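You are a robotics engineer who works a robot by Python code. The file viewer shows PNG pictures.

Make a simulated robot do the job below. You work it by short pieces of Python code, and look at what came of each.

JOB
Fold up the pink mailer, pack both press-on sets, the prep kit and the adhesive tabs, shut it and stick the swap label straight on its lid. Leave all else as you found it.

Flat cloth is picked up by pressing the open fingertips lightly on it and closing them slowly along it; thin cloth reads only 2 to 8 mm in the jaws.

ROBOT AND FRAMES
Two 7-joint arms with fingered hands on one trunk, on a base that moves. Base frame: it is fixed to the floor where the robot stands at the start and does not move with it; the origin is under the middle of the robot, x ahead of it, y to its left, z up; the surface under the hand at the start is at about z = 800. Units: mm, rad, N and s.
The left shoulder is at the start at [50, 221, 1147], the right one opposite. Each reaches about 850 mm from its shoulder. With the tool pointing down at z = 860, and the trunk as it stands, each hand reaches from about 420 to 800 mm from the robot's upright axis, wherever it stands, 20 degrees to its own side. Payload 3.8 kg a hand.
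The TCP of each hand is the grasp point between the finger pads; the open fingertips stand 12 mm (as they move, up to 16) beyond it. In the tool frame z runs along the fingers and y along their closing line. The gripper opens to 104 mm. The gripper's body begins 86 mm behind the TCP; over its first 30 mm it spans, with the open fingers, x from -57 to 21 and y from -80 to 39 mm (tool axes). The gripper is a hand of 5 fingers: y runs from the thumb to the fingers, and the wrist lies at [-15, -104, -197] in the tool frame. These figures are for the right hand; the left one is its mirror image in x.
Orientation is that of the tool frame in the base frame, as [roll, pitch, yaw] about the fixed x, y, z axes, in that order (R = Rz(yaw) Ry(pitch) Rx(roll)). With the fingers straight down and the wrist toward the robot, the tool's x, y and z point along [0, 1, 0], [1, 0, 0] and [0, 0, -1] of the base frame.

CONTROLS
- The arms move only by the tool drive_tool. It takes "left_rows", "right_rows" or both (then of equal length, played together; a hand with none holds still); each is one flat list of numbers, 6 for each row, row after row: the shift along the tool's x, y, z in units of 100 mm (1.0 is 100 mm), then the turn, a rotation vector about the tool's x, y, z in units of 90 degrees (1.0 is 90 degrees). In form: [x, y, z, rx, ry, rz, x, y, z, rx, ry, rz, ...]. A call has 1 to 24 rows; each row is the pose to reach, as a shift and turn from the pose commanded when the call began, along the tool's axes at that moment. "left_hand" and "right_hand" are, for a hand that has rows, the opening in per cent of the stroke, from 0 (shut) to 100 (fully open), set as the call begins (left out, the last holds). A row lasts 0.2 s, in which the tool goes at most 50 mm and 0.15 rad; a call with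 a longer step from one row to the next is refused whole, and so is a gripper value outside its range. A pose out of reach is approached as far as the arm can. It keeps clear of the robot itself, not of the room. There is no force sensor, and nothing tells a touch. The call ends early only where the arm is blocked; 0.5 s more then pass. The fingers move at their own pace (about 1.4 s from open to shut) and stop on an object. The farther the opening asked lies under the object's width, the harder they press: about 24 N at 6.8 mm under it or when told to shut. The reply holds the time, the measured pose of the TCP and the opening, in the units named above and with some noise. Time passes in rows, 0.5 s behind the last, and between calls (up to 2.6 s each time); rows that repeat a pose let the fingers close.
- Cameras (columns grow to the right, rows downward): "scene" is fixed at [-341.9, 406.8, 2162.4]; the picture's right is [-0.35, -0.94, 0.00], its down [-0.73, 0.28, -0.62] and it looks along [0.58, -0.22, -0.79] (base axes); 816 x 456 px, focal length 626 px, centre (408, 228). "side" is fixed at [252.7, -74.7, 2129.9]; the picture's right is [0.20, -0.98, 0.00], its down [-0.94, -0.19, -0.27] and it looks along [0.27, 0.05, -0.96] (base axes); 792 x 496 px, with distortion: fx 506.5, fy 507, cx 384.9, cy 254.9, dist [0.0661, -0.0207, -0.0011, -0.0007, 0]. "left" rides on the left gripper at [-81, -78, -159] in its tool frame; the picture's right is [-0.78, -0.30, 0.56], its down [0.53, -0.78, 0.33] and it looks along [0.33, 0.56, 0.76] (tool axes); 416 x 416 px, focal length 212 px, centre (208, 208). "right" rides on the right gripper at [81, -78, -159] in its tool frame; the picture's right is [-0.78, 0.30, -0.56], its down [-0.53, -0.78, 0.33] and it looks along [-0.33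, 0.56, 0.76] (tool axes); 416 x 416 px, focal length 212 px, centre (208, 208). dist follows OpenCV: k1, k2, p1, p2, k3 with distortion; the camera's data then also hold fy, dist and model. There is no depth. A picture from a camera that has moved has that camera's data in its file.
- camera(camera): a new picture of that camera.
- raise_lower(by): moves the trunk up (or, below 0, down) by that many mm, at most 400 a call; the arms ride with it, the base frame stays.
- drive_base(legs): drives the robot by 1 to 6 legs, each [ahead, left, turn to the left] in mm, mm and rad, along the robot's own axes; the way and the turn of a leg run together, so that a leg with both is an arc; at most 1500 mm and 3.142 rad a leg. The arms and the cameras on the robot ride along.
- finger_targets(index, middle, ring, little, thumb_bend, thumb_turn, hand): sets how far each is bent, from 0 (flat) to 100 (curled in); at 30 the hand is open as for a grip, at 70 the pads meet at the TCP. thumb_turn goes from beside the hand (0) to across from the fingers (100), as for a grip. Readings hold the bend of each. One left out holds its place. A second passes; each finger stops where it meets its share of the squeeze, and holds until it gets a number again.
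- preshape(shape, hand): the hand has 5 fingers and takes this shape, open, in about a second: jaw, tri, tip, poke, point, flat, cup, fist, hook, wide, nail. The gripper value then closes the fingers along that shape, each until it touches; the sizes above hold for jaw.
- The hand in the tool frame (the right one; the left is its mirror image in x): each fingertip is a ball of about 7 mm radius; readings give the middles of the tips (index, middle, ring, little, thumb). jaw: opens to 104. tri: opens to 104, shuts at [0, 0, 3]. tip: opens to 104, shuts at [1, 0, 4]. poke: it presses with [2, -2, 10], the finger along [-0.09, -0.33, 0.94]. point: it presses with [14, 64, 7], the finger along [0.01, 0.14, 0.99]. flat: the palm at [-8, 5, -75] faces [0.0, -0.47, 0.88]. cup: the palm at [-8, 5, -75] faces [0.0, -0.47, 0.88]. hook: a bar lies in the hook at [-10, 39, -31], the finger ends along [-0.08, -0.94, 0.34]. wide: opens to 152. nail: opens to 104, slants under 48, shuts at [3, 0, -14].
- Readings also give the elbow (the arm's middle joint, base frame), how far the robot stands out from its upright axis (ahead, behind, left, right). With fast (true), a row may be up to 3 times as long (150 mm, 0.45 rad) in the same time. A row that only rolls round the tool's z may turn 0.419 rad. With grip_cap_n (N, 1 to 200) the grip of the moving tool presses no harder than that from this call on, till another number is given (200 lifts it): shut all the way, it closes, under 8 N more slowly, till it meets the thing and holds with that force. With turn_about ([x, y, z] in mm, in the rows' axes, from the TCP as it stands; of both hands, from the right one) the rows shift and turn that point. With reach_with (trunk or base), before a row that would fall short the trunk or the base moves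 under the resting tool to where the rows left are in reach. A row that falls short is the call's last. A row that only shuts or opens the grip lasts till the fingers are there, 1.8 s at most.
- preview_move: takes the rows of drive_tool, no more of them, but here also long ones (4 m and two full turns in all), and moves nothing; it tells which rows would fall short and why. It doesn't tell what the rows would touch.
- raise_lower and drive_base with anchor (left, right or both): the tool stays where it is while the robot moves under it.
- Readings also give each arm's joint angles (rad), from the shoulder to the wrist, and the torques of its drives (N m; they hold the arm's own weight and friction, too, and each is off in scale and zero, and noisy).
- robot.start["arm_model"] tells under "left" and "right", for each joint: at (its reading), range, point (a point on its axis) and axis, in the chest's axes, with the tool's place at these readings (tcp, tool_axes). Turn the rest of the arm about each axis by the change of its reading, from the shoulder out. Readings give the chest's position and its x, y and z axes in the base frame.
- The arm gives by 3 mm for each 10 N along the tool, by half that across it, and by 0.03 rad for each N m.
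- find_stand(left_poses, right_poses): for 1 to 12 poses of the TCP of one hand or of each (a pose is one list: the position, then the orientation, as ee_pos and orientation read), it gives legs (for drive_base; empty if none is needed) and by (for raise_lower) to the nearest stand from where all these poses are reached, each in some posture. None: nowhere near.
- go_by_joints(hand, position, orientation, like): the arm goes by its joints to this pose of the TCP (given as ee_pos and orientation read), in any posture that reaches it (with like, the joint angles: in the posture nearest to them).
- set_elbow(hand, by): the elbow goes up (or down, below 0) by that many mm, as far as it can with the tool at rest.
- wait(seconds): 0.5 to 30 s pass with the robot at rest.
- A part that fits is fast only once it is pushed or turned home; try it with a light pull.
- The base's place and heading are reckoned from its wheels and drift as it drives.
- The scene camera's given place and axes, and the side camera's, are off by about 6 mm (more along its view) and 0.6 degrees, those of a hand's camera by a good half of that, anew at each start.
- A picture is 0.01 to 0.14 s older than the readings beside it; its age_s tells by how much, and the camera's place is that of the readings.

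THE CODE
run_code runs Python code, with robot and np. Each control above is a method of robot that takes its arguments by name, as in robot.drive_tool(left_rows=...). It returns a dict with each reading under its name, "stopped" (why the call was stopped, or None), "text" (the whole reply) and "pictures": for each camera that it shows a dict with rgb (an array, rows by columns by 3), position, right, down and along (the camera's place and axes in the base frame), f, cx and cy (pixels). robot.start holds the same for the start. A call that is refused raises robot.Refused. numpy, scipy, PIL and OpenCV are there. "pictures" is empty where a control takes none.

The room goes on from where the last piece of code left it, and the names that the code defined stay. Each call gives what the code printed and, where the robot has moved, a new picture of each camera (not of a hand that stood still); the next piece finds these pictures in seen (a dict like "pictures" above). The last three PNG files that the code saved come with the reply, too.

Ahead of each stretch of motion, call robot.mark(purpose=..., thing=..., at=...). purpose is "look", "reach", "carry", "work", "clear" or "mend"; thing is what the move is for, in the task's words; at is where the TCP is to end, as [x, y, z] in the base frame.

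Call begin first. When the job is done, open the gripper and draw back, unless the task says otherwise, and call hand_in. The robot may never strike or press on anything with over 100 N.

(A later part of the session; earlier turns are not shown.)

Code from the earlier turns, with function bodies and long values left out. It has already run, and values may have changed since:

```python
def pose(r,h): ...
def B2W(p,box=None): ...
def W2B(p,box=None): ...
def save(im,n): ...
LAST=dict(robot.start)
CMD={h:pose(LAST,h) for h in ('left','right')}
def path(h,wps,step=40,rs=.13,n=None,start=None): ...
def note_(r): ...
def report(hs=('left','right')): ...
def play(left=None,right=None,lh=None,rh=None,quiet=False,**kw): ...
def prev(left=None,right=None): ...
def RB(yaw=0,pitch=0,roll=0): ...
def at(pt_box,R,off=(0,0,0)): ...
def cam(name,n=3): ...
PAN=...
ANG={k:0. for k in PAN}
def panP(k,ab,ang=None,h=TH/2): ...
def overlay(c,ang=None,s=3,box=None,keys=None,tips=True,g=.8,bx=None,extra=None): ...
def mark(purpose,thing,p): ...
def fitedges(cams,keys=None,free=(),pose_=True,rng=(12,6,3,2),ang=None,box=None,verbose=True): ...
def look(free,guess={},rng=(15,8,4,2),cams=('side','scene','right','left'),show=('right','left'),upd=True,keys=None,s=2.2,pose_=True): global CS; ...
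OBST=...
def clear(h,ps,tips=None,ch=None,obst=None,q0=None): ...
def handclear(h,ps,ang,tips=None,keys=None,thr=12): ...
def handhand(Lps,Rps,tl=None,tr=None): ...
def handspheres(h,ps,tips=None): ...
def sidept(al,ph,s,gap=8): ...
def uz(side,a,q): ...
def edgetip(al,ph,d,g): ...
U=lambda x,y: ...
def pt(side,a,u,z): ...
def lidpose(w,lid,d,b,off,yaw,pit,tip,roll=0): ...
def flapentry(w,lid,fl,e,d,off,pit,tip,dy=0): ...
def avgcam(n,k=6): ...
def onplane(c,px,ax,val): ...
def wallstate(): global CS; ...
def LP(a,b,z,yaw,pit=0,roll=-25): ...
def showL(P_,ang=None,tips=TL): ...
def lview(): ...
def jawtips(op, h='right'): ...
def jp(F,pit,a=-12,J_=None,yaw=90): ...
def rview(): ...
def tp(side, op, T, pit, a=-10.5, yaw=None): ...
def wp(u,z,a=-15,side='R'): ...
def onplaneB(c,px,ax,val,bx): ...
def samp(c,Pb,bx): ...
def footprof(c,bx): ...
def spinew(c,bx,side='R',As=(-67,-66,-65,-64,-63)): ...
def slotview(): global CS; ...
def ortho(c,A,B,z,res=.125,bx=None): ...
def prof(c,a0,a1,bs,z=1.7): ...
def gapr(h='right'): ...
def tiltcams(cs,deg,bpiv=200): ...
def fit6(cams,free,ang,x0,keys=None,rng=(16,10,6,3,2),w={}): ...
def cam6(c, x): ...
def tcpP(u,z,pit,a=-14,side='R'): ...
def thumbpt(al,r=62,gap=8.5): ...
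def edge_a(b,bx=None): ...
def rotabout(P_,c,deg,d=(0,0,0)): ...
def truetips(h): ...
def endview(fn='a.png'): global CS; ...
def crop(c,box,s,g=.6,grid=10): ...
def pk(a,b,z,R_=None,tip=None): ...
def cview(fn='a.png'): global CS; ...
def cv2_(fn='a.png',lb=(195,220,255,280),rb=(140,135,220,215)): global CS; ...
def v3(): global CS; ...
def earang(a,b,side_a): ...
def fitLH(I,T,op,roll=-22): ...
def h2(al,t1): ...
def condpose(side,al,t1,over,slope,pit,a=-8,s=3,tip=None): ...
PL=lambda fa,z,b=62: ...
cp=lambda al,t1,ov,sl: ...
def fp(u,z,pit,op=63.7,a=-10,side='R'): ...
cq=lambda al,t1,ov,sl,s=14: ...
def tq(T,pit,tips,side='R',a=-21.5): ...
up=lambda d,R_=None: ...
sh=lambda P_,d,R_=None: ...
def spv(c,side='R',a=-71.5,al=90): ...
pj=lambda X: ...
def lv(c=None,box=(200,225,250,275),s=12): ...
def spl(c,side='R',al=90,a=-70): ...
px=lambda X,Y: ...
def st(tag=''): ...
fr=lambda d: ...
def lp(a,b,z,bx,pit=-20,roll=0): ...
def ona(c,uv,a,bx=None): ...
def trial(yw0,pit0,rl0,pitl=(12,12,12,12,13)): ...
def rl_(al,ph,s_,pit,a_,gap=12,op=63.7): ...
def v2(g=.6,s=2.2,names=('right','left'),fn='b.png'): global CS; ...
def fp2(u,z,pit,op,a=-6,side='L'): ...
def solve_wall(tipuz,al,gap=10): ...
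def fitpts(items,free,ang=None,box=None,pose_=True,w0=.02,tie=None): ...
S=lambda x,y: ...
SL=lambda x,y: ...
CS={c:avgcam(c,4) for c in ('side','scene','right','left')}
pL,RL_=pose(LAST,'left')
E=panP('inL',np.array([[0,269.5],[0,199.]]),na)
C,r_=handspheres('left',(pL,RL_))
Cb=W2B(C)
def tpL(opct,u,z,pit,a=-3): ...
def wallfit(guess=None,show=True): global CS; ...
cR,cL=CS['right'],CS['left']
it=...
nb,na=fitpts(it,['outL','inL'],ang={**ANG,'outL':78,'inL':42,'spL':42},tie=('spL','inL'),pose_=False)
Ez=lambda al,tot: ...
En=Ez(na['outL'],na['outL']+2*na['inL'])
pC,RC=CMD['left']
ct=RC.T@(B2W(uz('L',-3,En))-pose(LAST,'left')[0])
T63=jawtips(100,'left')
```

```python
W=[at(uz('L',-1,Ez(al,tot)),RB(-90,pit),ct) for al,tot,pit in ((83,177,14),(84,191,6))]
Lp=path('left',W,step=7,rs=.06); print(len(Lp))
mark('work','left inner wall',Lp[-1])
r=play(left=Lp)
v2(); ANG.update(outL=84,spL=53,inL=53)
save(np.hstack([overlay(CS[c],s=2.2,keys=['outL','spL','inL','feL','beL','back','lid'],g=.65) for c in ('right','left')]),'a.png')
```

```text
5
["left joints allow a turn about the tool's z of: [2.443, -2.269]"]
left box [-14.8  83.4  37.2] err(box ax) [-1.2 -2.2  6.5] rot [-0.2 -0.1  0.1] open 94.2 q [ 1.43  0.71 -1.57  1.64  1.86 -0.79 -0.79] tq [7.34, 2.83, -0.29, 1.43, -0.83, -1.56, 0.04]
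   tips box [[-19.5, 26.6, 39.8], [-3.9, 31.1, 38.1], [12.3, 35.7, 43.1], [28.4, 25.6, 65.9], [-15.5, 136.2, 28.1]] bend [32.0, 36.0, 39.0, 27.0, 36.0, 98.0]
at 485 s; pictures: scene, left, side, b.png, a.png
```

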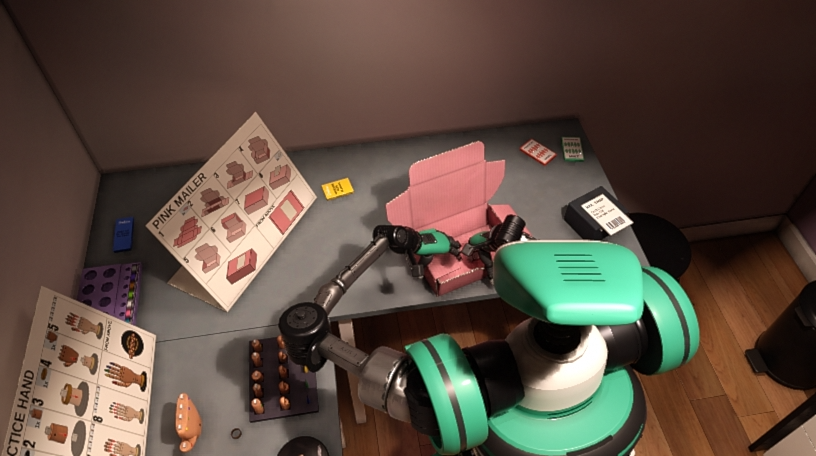

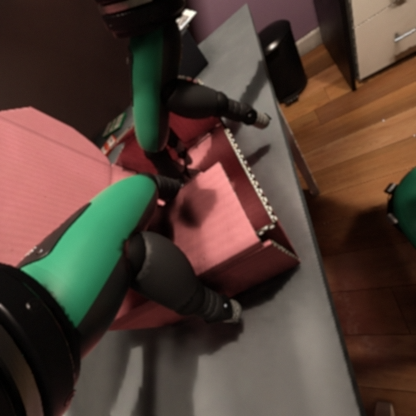

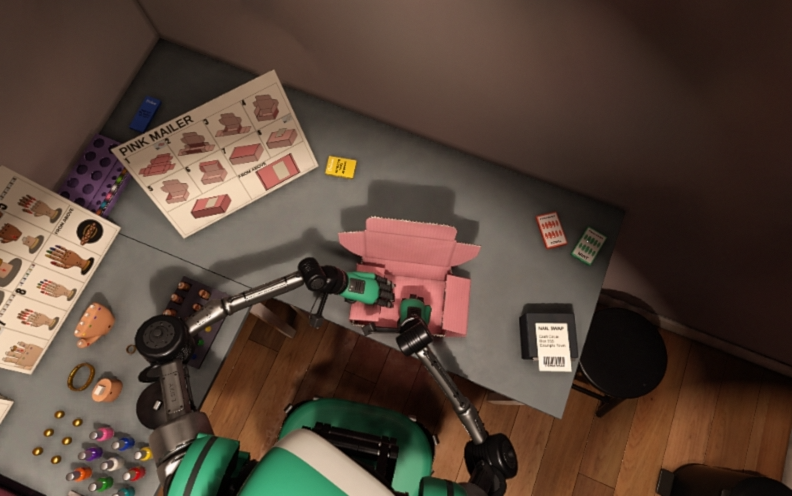

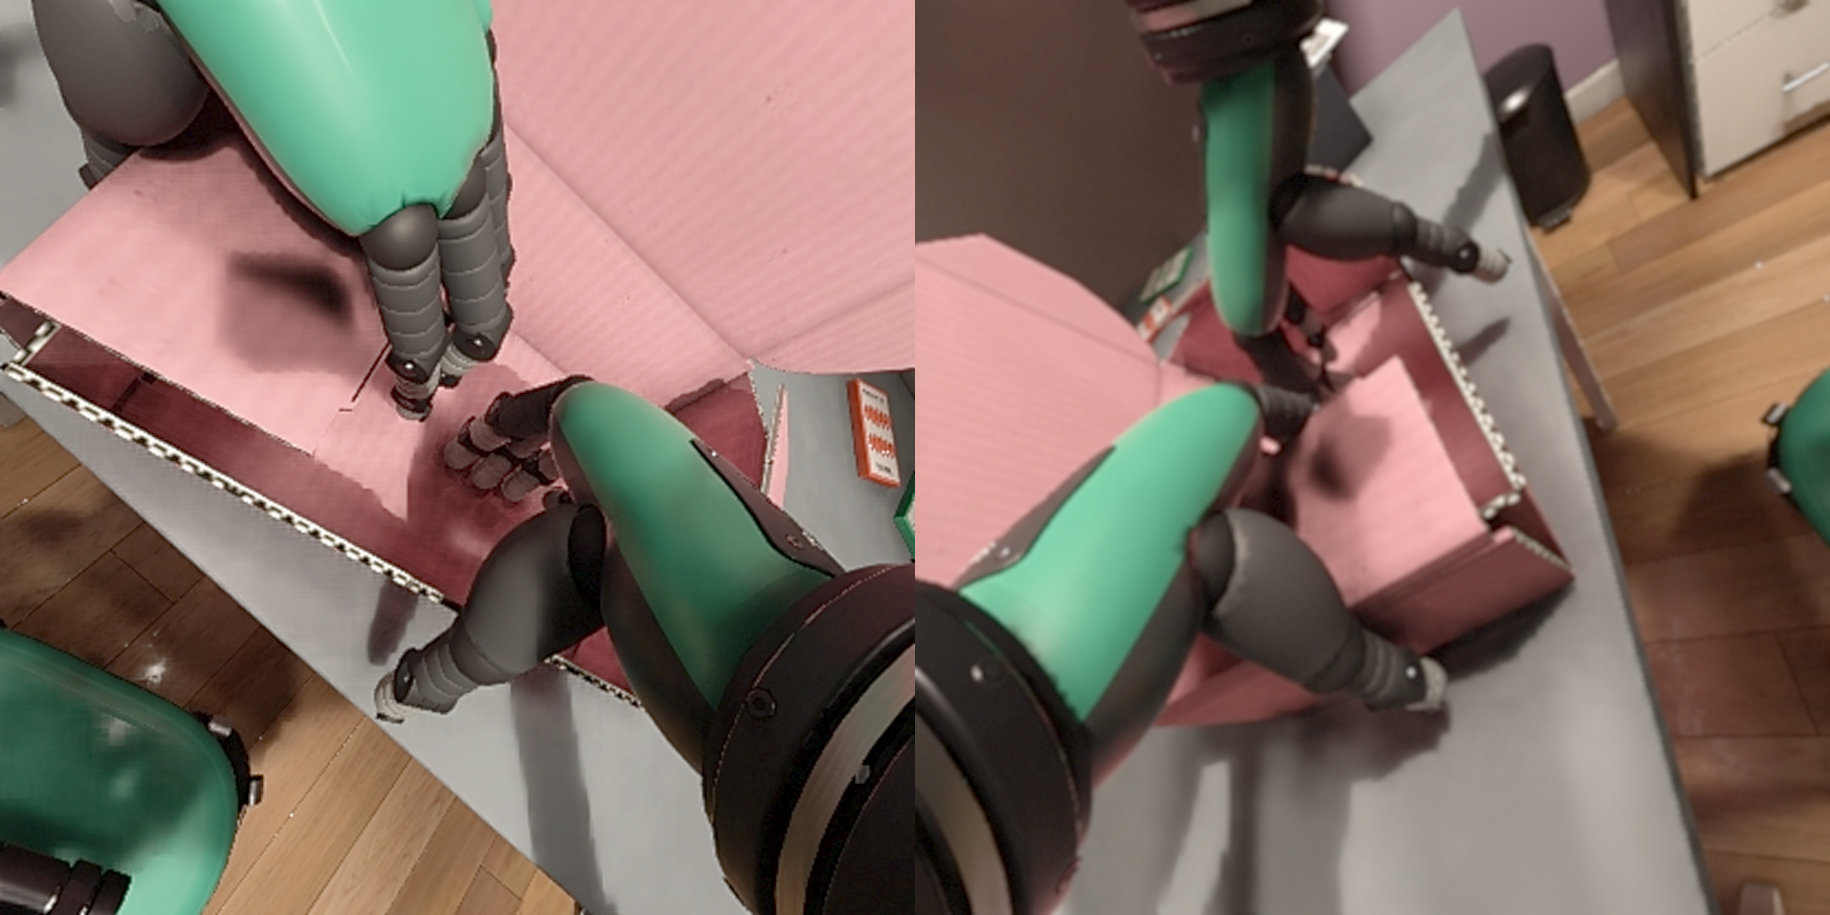

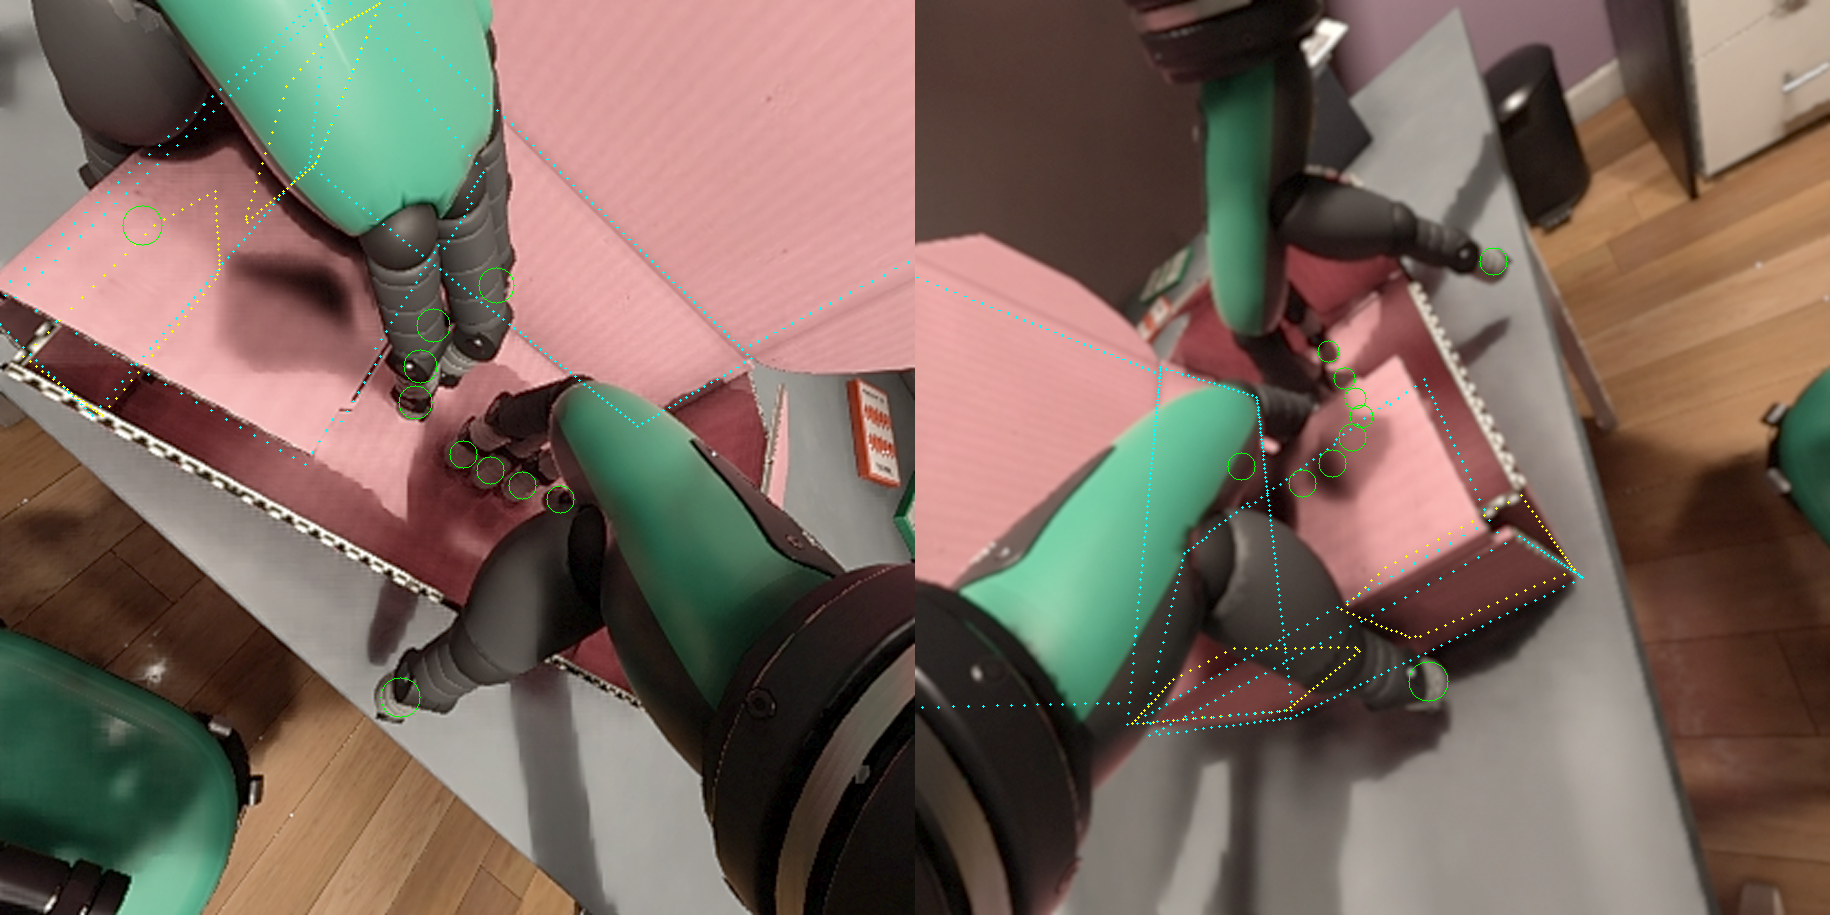

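```python
r=play(left=[sh(CMD['left'],(0,-2,3))],quiet=True)
note_(robot.finger_targets(index=50,middle=51,ring=51,little=42,hand='left')); report(['left'])
v2(); ANG.update(outL=85,spL=62,inL=62)
save(np.hstack([overlay(CS[c],s=2.2,keys=['outL','spL','inL','feL','beL','back','lid'],g=.65) for c in ('right','left')]),'a.png')
```

```text
["left joints allow a turn about the tool's z of: [2.443, -2.269]"]
left box [-14.7  82.5  37. ] err(box ax) [-1.1 -1.1  3.3] rot [-0.1 -0.2 -0.3] open 94.9 q [ 1.43  0.7  -1.57  1.64  1.86 -0.8  -0.78] tq [9.93, 2.54, 1.82, 2.27, -0.29, -1.02, 0.22]
   tips box [[-19.3, 27.3, 38.4], [-3.5, 49.7, 36.1], [12.2, 50.8, 40.1], [29.0, 25.7, 63.2], [-14.4, 137.1, 29.9]] bend [34.0, 51.0, 51.0, 28.0, 35.0, 98.0]
at 487 s; pictures: scene, side, b.png, a.png
```

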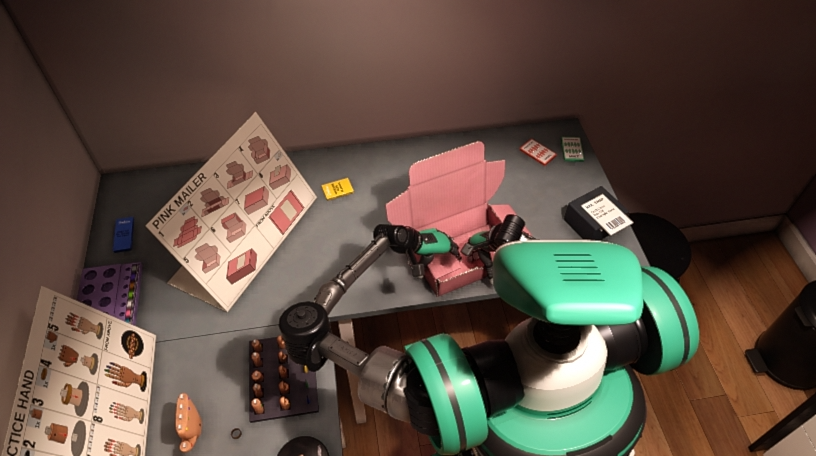

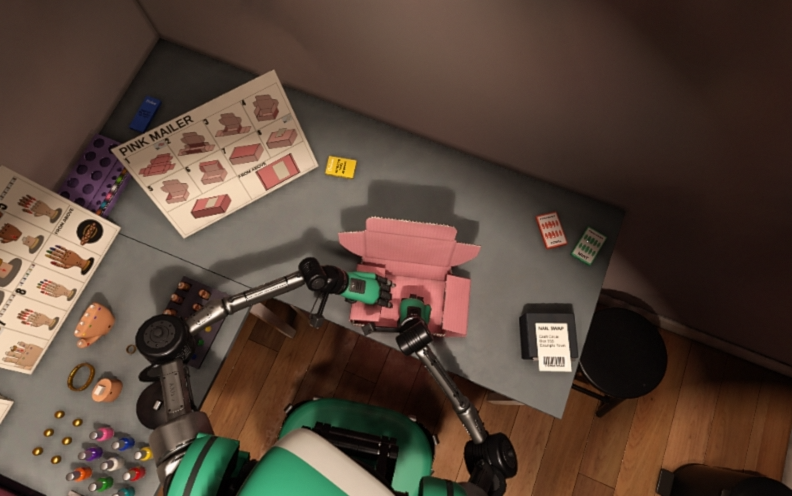

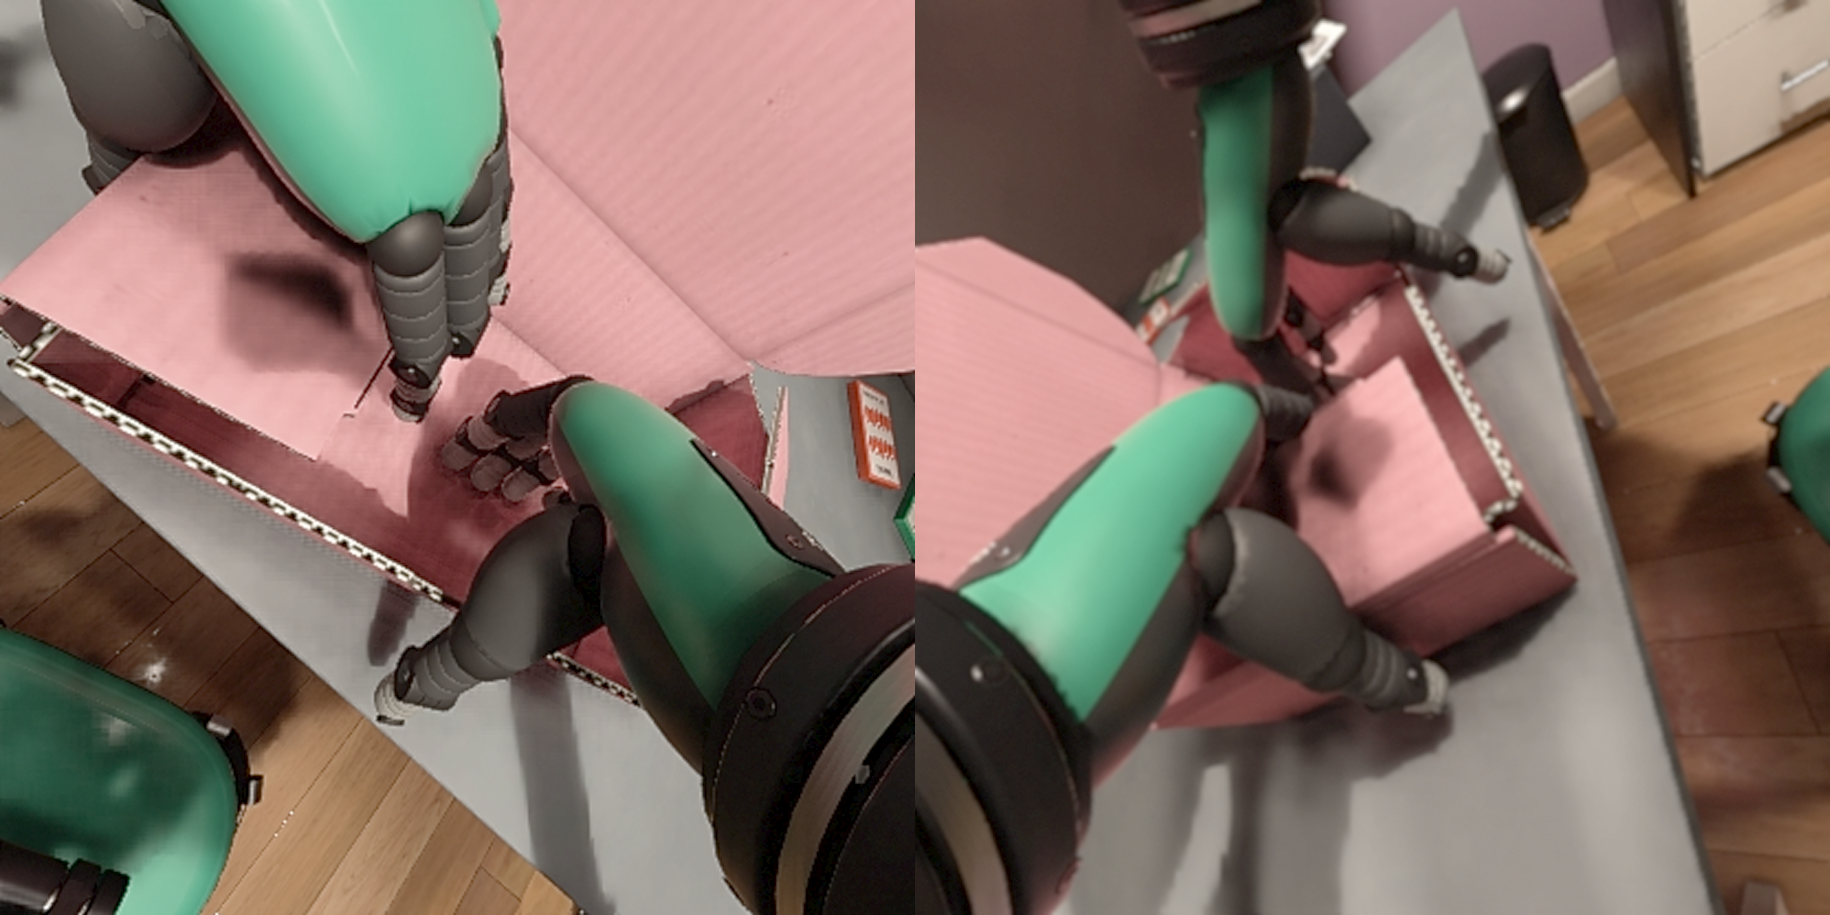

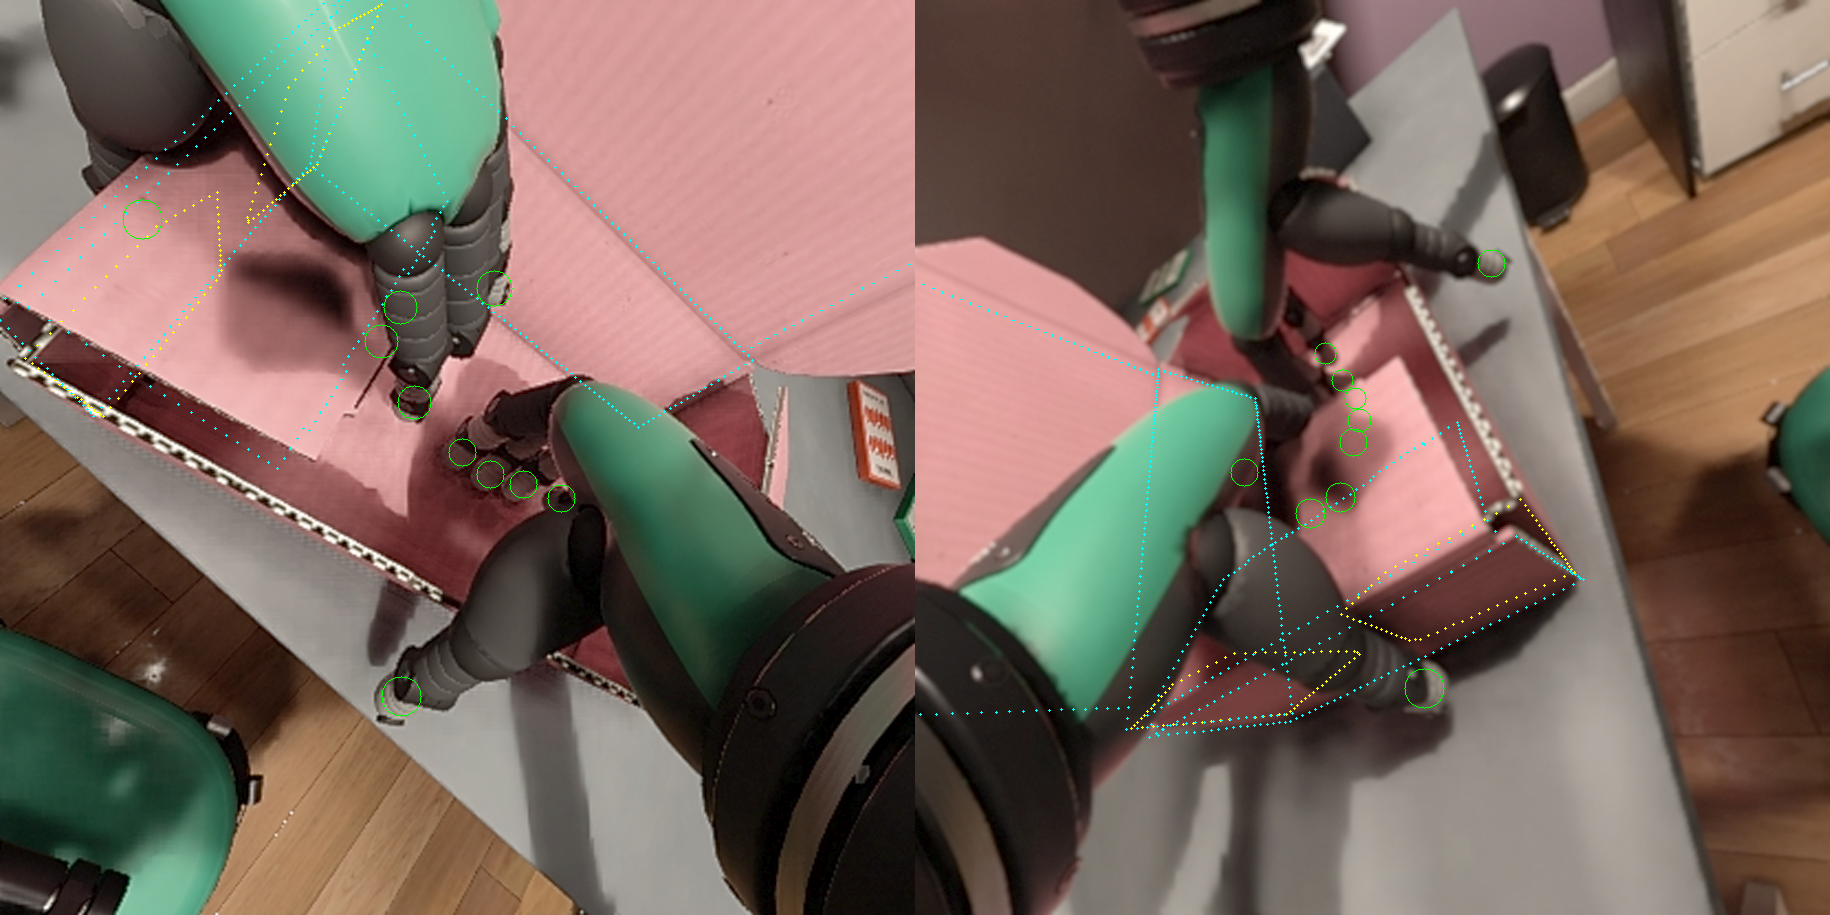

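```python
print(panP('beL',PAN['beL'][3],{**ANG,'back':71,'beL':85}).round(1)); print(panP('flL',PAN['flL'][3],{**ANG,'back':71,'lid':7}).round(0).tolist())
OBST['card']=(np.array([763.,449,931]),-47.1,np.array([211.,75,133]))
T10=jawtips(15,'left'); print(T10.round(0))
Aop={**ANG,'outL':57,'spL':27,'inL':27,'back':71,'lid':7,'beL':80,'feL':80}
def bw(w,b,h,gap=9):
    w=np.radians(w); return np.array([74.2+h*np.cos(w)+gap*np.sin(w),b,1+h*np.sin(w)-gap*np.cos(w)])
for yw,pit in ((-100,45),(-110,45),(-120,45),(-110,55),(-120,55)):
    Rb=RB(yw,pit); W=[at((60,230,165),RB(-100,32),T10[0]),at((135,215,110),Rb,T10[0]),at(bw(71,106,58,22),Rb,T10[0]),at(bw(80,106,58),Rb,T10[0]),at(bw(91,106,58),Rb,T10[0])]
    pp=path('left',[fp2(20,188,24,137,-2)]+W); o=clear('left',pp,tips=T10)
    print('  ',yw,pit,[handclear('left',W[i],{**Aop,'back':w},T10,thr=10) for i,w in ((1,71),(2,71),(3,80),(4,91))]); prev(left=pp)
```

```text
[[ 75.1 115.5   3.5]
 [ 12.5 121.3  25.1]
 [ 11.  121.6  29.8]
 [ 26.9 121.6  76.2]
 [ 54.5 119.4  79.9]
 [ 97.3 115.5  67.8]]
[[98.0, 108.0, 72.0], [99.0, 120.0, 74.0], [101.0, 136.0, 81.0], [105.0, 151.0, 98.0], [113.0, 171.0, 132.0], [124.0, 171.0, 183.0], [127.0, 108.0, 205.0]]
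[[ -6.  15.   6.]
 [ 11.  15.   6.]
 [ 28.  16.   2.]
 [ 43.  15. -14.]
 [ -0. -16.   5.]]
left n 13 ikerr 38.7 q [ 1.27  0.22 -1.14  0.27  2.56 -1.58 -1.9 ] elbow [ 317.  257. 1034.] min elbow z 1034 {('table', 'hand'): (22, 11, 38), ('card', 'hand'): (-2, 8, 15)}
   -100 45 [{}, {'back': (7.1, 19), 'lid': (8.5, 19), 'beL': (7.3, 19), 'flL': (-6.4, 0)}, {'back': (-3.2, 19), 'lid': (-0.2, 19), 'beL': (-2.4, 19), 'flL': (-8.8, 0)}, {'back': (-0.0, 19), 'lid': (2.2, 19), 'beL': (0.6, 19), 'outL': (6.9, 40), 'inL': (1.7, 22), 'flL': (0.1, 19)}]
left hand would fall short: row 9, 10, 11, 12 (row 9: the arm is stretched; short by 40.0 mm and 0.087 rad; another posture of the arm reaches the last pose; with reach_with the robot looks for a place from which the rows are in reach)
left n 13 ikerr 64.9 q [ 1.29  0.22 -1.15  0.3   2.51 -1.69 -1.89] elbow [ 319.  257. 1040.] min elbow z 1040 {('table', 'hand'): (22, 11, 38), ('card', 'hand'): (-24, 8, 15)}
   -110 45 [{}, {'back': (8.5, 19), 'lid': (9.8, 19), 'beL': (8.8, 19), 'flL': (-0.1, 22)}, {'back': (-1.7, 19), 'lid': (0.8, 19), 'beL': (-1.0, 19), 'flL': (-2.6, 22)}, {'back': (0.0, 18), 'lid': (3.3, 19), 'beL': (1.9, 19), 'inL': (7.5, 22), 'flL': (1.5, 19)}]
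left hand would fall short: row 8, 9, 10, 11, 12, 13 (row 8: the arm is stretched; short by 17.0 mm and 0.052 rad; the last pose is in reach with the trunk moved by -150.0 mm; with reach_with the robot looks for a place from which the rows are in reach)
left n 14 ikerr 93.4 q [ 1.31  0.23 -1.15  0.37  2.47 -1.8  -1.88] elbow [ 321.  262. 1046.] min elbow z 1046 {('table', 'hand'): (22, 12, 38), ('card', 'hand'): (-37, 9, 15)}
   -120 45 [{}, {'back': (9.9, 19), 'flL': (5.6, 22)}, {'back': (-0.3, 19), 'lid': (1.7, 19), 'beL': (0.4, 19), 'flL': (-0.3, 19)}, {'back': (0.0, 18), 'lid': (4.4, 19), 'beL': (3.3, 19), 'flL': (3.0, 19)}]
left hand would fall short: row 8, 9, 10, 11, 12, 13, 14 (row 8: the arm is stretched; short by 8.0 mm and 0.035 rad; the last pose is in reach with the trunk moved by -200.0 mm; with reach_with the robot looks for a place from which the rows are in reach)
left n 14 ikerr 78.8 q [ 1.22  0.25 -1.08  0.36  2.6  -1.72 -1.89] elbow [ 310.  269. 1022.] min elbow z 1022 {('table', 'hand'): (19, 12, 38), ('card', 'hand'): (-29, 9, 15)}
   -110 55 [{}, {'back': (9.9, 19), 'flL': (4.7, 22)}, {'back': (-0.6, 19), 'lid': (3.3, 19), 'beL': (-0.4, 19), 'flL': (-0.3, 20)}, {'back': (0.0, 18), 'lid': (5.4, 19), 'beL': (2.4, 19), 'inL': (9.9, 21), 'flL': (2.8, 19)}]
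left hand would fall short: row 8, 9, 10, 11, 12, 13, 14 (row 8: the arm is stretched; short by 4.0 mm and 0.017 rad; the last pose is in reach with the trunk moved by -150.0 mm; with reach_with the robot looks for a place from which the rows are in reach)
left n 15 ikerr 99.3 q [ 1.3   0.14 -1.1   0.16  2.55 -1.9  -1.93] elbow [ 322.  236. 1043.] min elbow z 1043 {('table', 'hand'): (18, 13, 38), ('card', 'hand'): (-42, 10, 15)}
   -120 55 [{}, {}, {'back': (-0.0, 18), 'lid': (4.3, 19), 'beL': (1.4, 19), 'flL': (1.6, 19)}, {'back': (0.0, 18), 'lid': (6.6, 19), 'beL': (4.1, 18), 'flL': (4.6, 19)}]
left hand would fall short: row 9, 10, 11, 12, 13, 14, 15 (row 9: the arm is stretched; short by 25.0 mm and 0.122 rad; the last pose is in reach with the trunk moved by -200.0 mm; with reach_with the robot looks for a place from which the rows are in reach)
at 487 s; pictures: scene, side
```

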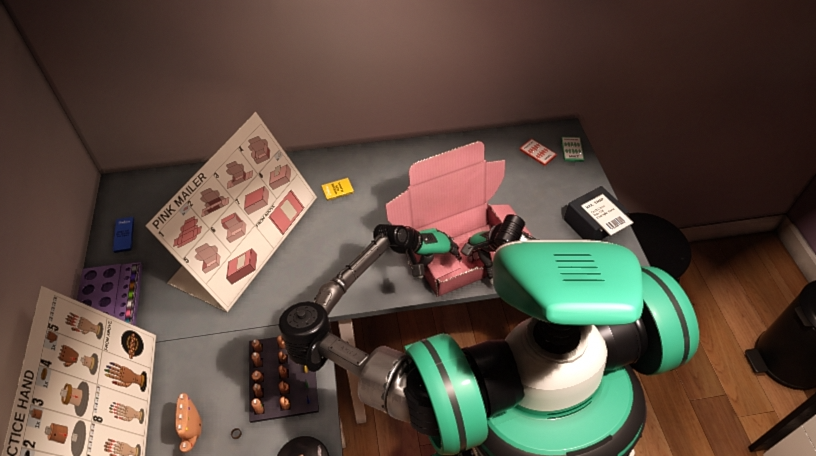

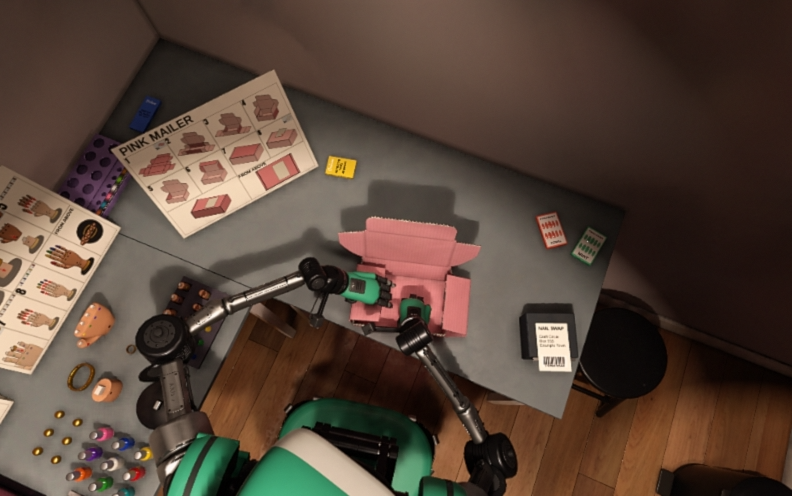

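```python
T96=np.array([[-7,81,-11],[11,82,-11],[28,82,-14],[46,78,-35],[0,-83,-16.]])
for yw,pit in ((-92,14),(-98,14),(-104,14),(-98,8)):
    Rb=RB(yw,pit); W=[at((10,215,170),RB(-92,20),T96[0]),at((112,200,90),Rb,T96[0]),at(bw(71,135,56,18),Rb,T96[0]),at(bw(71,106,56,18),Rb,T96[0]),at(bw(80,106,56),Rb,T96[0]),at(bw(91,106,56),Rb,T96[0])]
    pp=path('left',[fp2(20,188,24,137,-2)]+W); o=clear('left',pp,tips=T96)
    print('  ',yw,pit,[handclear('left',W[i],{**Aop,'back':w},T96,thr=8) for i,w in ((1,71),(2,71),(3,71),(4,80),(5,91))]); prev(left=pp)
```

```text
left n 14 ikerr 0.0 q [ 1.32  0.63 -1.36  1.03  2.21 -1.12 -1.43] elbow [ 285.  369. 1057.] min elbow z 1056 {('table', 'hand'): (5, 12, 38)}
   -92 14 [{}, {}, {'back': (5.0, 19), 'beL': (5.0, 19), 'flL': (-0.9, 0)}, {'back': (-1.8, 19), 'lid': (5.7, 19), 'beL': (-1.8, 19), 'flL': (-2.6, 21)}, {'back': (-0.1, 19), 'lid': (6.5, 19), 'beL': (-0.1, 19), 'inL': (-0.1, 21), 'flL': (0.3, 20)}]
every row is in reach
left n 14 ikerr 0.0 q [ 1.35  0.52 -1.35  0.83  2.23 -1.26 -1.56] elbow [ 302.  339. 1058.] min elbow z 1058 {('table', 'hand'): (5, 12, 38), ('card', 'hand'): (40, 9, 15)}
   -98 14 [{}, {}, {'back': (6.3, 19), 'beL': (6.3, 19), 'flL': (1.6, 0)}, {'back': (-0.6, 19), 'lid': (6.3, 19), 'beL': (-0.6, 19), 'flL': (-0.8, 21)}, {'back': (0.0, 18), 'lid': (7.3, 19), 'beL': (1.2, 19), 'inL': (3.8, 21), 'flL': (2.7, 20)}]
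every row is in reach
left n 14 ikerr 18.7 q [ 1.39  0.35 -1.34  0.53  2.22 -1.43 -1.72] elbow [ 320.  294. 1064.] min elbow z 1064 {('table', 'hand'): (5, 12, 38), ('card', 'hand'): (26, 10, 15)}
   -104 14 [{}, {}, {'back': (7.6, 19), 'beL': (7.6, 19), 'flL': (5.3, 0)}, {'back': (-0.0, 18), 'lid': (6.8, 19), 'beL': (0.6, 19), 'flL': (1.4, 20)}, {'back': (0.0, 18), 'beL': (2.5, 19), 'inL': (8.0, 21), 'flL': (5.2, 20)}]
left hand would fall short: row 11, 12, 13 (row 11: the arm is stretched; short by 26.0 mm and 0.035 rad; another posture of the arm reaches the last pose; with reach_with the robot looks for a place from which the rows are in reach)
left n 14 ikerr 0.0 q [ 1.4   0.53 -1.39  0.9   2.14 -1.25 -1.46] elbow [ 303.  343. 1070.] min elbow z 1070 {('table', 'hand'): (22, 12, 38)}
   -98 8 [{}, {}, {'back': (5.5, 19), 'beL': (5.5, 19), 'flL': (-4.3, 0)}, {'back': (-1.5, 19), 'lid': (4.7, 19), 'beL': (-1.5, 19), 'flL': (-5.4, 0)}, {'back': (0.0, 18), 'lid': (6.0, 19), 'beL': (0.7, 19), 'inL': (4.2, 21), 'flL': (1.1, 20)}]
every row is in reach
at 487 s; pictures: scene, side
```

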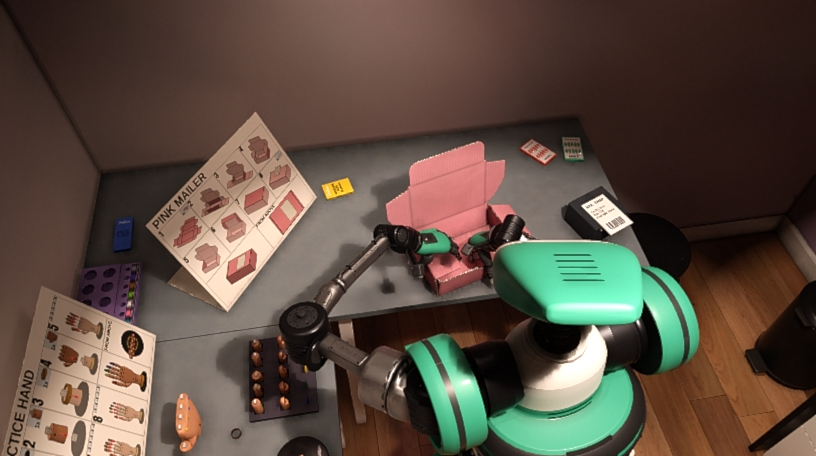

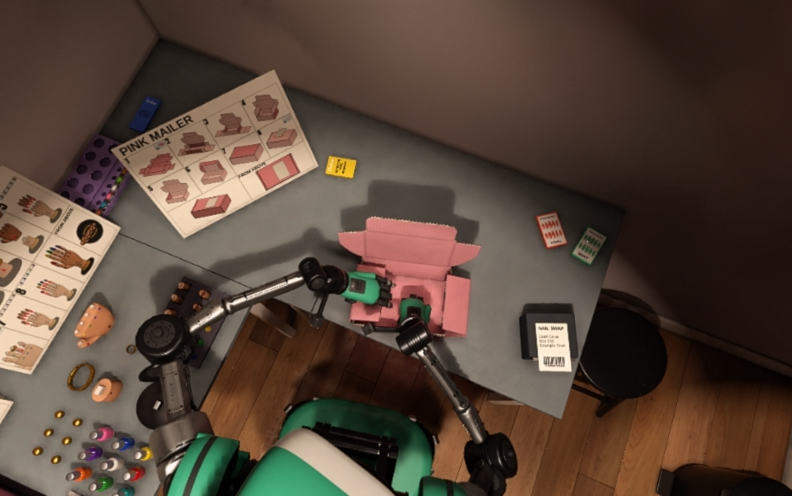

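```python
Rb=RB(-98,13)
up=path('left',[fp2(96,75,10,118,-2)+(20,),fp2(84,125,16,118,-2)+(28,),fp2(45,172,20,118,-2)+(32,)]); 
mark('mend','back wall',at(bw(71,106,58,20),Rb,T96[0]))
r=play(left=up,lh=78,quiet=True)
W=[at((-8,150,186),RB(-91,22),T96[0])+(38,),at((25,212,160),RB(-93,19),T96[0])+(38,),at((108,205,92),Rb,T96[0])+(36,),at(bw(71,150,60,21),Rb,T96[0])+(26,),at(bw(71,106,58,21),Rb,T96[0])+(18,)]
Lp=path('left',W); print(len(Lp),[handclear('left',P_,Aop,T96,thr=6) for P_ in Lp])
r=play(left=Lp,lh=96)
nb,na=look(['front','back','lid','flL','outL','inL'],guess={'outL':57,'spL':27,'inL':27,'back':71,'lid':7,'beL':80,'feL':80,'front':86},keys=['base','front','back','lid','outL','inL','flL','flR','tuck'],rng=(8,4,2),upd=False)
```

```text
["left joints allow a turn about the tool's z of: [2.443, -0.524]"]
13 [{}, {}, {}, {}, {}, {}, {}, {}, {}, {}, {}, {}, {'flL': (2.5, 0)}]
["left joints allow a turn about the tool's z of: [0.0, -1.047]"]
left box [129.  179.7  19.9] err(box ax) [-1.6 -1.  -0.2] rot [ 0.2 -0.1 -0.3] open 146.7 q [ 1.39  0.27 -1.28  0.38  2.16 -1.41 -1.71] tq [18.48, 1.8, 1.88, 3.05, 0.73, -0.25, 0.37]
   tips box [[112.3, 106.5, 49.0], [128.9, 103.7, 48.4], [145.6, 100.8, 52.3], [164.1, 107.2, 71.3], [140.2, 260.0, 14.4]] bend [17.0, 18.0, 15.0, 2.0, 0.0, 100.0]
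fit [509.3 -62.7 798. ] 3.83 {'front': np.float64(81.4), 'back': np.float64(75.6), 'lid': np.float64(4.4), 'flL': np.float64(-1.4), 'outL': np.float64(52.2), 'inL': np.float64(29.3)} n [133, 117, 36, 46] med 0.35
at 492 s; pictures: scene, left, side, a.png
```

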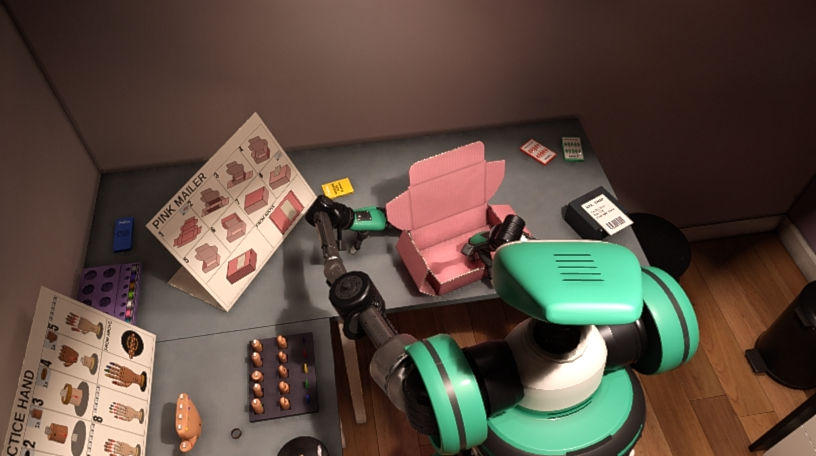

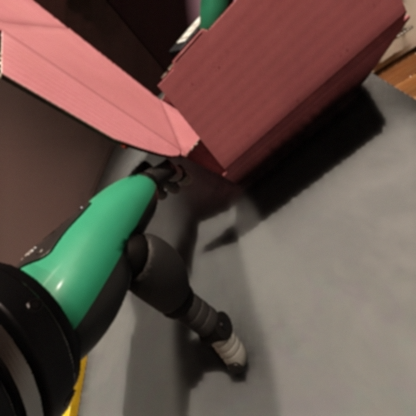

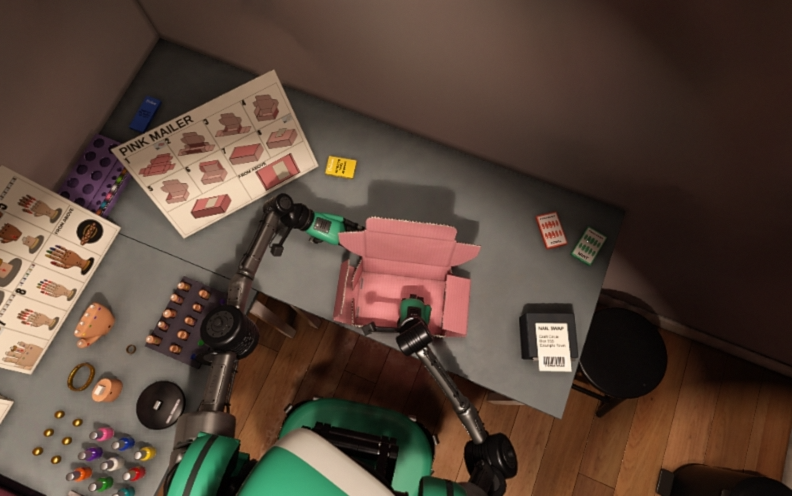

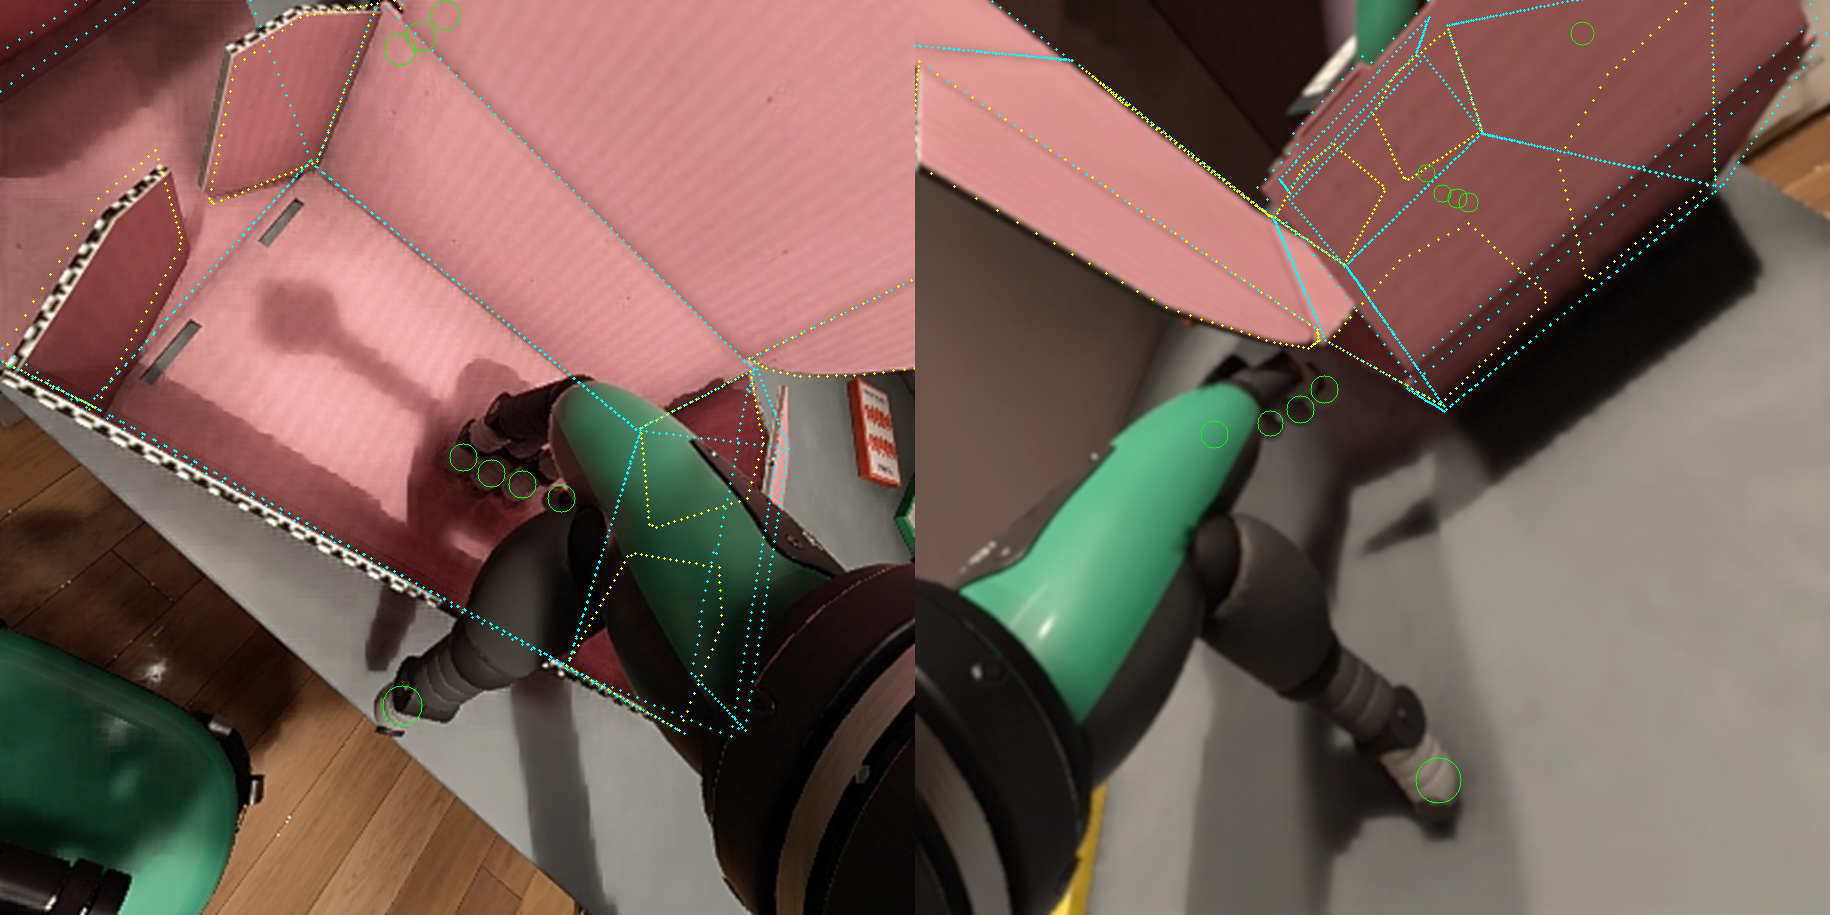

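```python
it_=np.array(LAST['left_fingertips'][0]); 
Lp=path('left',[at((100,106,53),Rb,it_),at((82,106,55),Rb,it_)],step=8)
mark('work','back wall',Lp[-1])
r=play(left=Lp); report(['right'])
nb,na=look(['front','back','lid','flL','outL','inL'],guess={'outL':53,'spL':28,'inL':28,'back':89,'lid':5,'beL':82,'feL':80,'front':85},keys=['base','front','back','lid','outL','inL','flL','flR','tuck'],rng=(12,8,4,2),upd=False)
```

```text
["left joints allow a turn about the tool's z of: [0.349, -0.873]"]
left box [ 97.2 179.7  24.6] err(box ax) [-1.   0.5 -1. ] rot [ 0.1  0.1 -0. ] open 146.7 q [ 1.34  0.52 -1.34  0.86  2.19 -1.25 -1.53] tq [15.85, 1.19, 4.12, 3.58, 0.81, -0.82, 0.26]
   tips box [[82.1, 106.1, 53.6], [97.6, 103.7, 53.1], [114.3, 100.9, 56.9], [132.9, 107.3, 75.9], [108.1, 260.0, 19.0]] bend [17.0, 18.0, 15.0, 2.0, 0.0, 100.0]
right box [-58.5 -16.   26.1] err(box ax) [ 3.8 -0.   6.3] rot [ 1.3 -2.   0.2] open 88.7 q [ 0.56  0.43 -0.65  2.04  0.37 -1.7   0.71] tq [1.93, 1.97, -0.11, -0.42, 1.02, -1.25, -0.09]
   tips box [[-16.1, -10.1, 13.1], [-15.0, -27.0, 14.1], [-12.2, -44.2, 16.0], [-13.2, -58.6, 29.1], [-116.5, -18.9, 36.8]] bend [41.0, 41.0, 39.0, 43.0, 35.0, 100.0]
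fit [510.7 -63.4 798. ] 4.55 {'front': np.float64(79.5), 'back': np.float64(93.1), 'lid': np.float64(3.7), 'flL': np.float64(-3.6), 'outL': np.float64(51.6), 'inL': np.float64(26.9)} n [137, 165, 28, 46] med 0.27
at 494 s; pictures: scene, right, left, side, a.png
```

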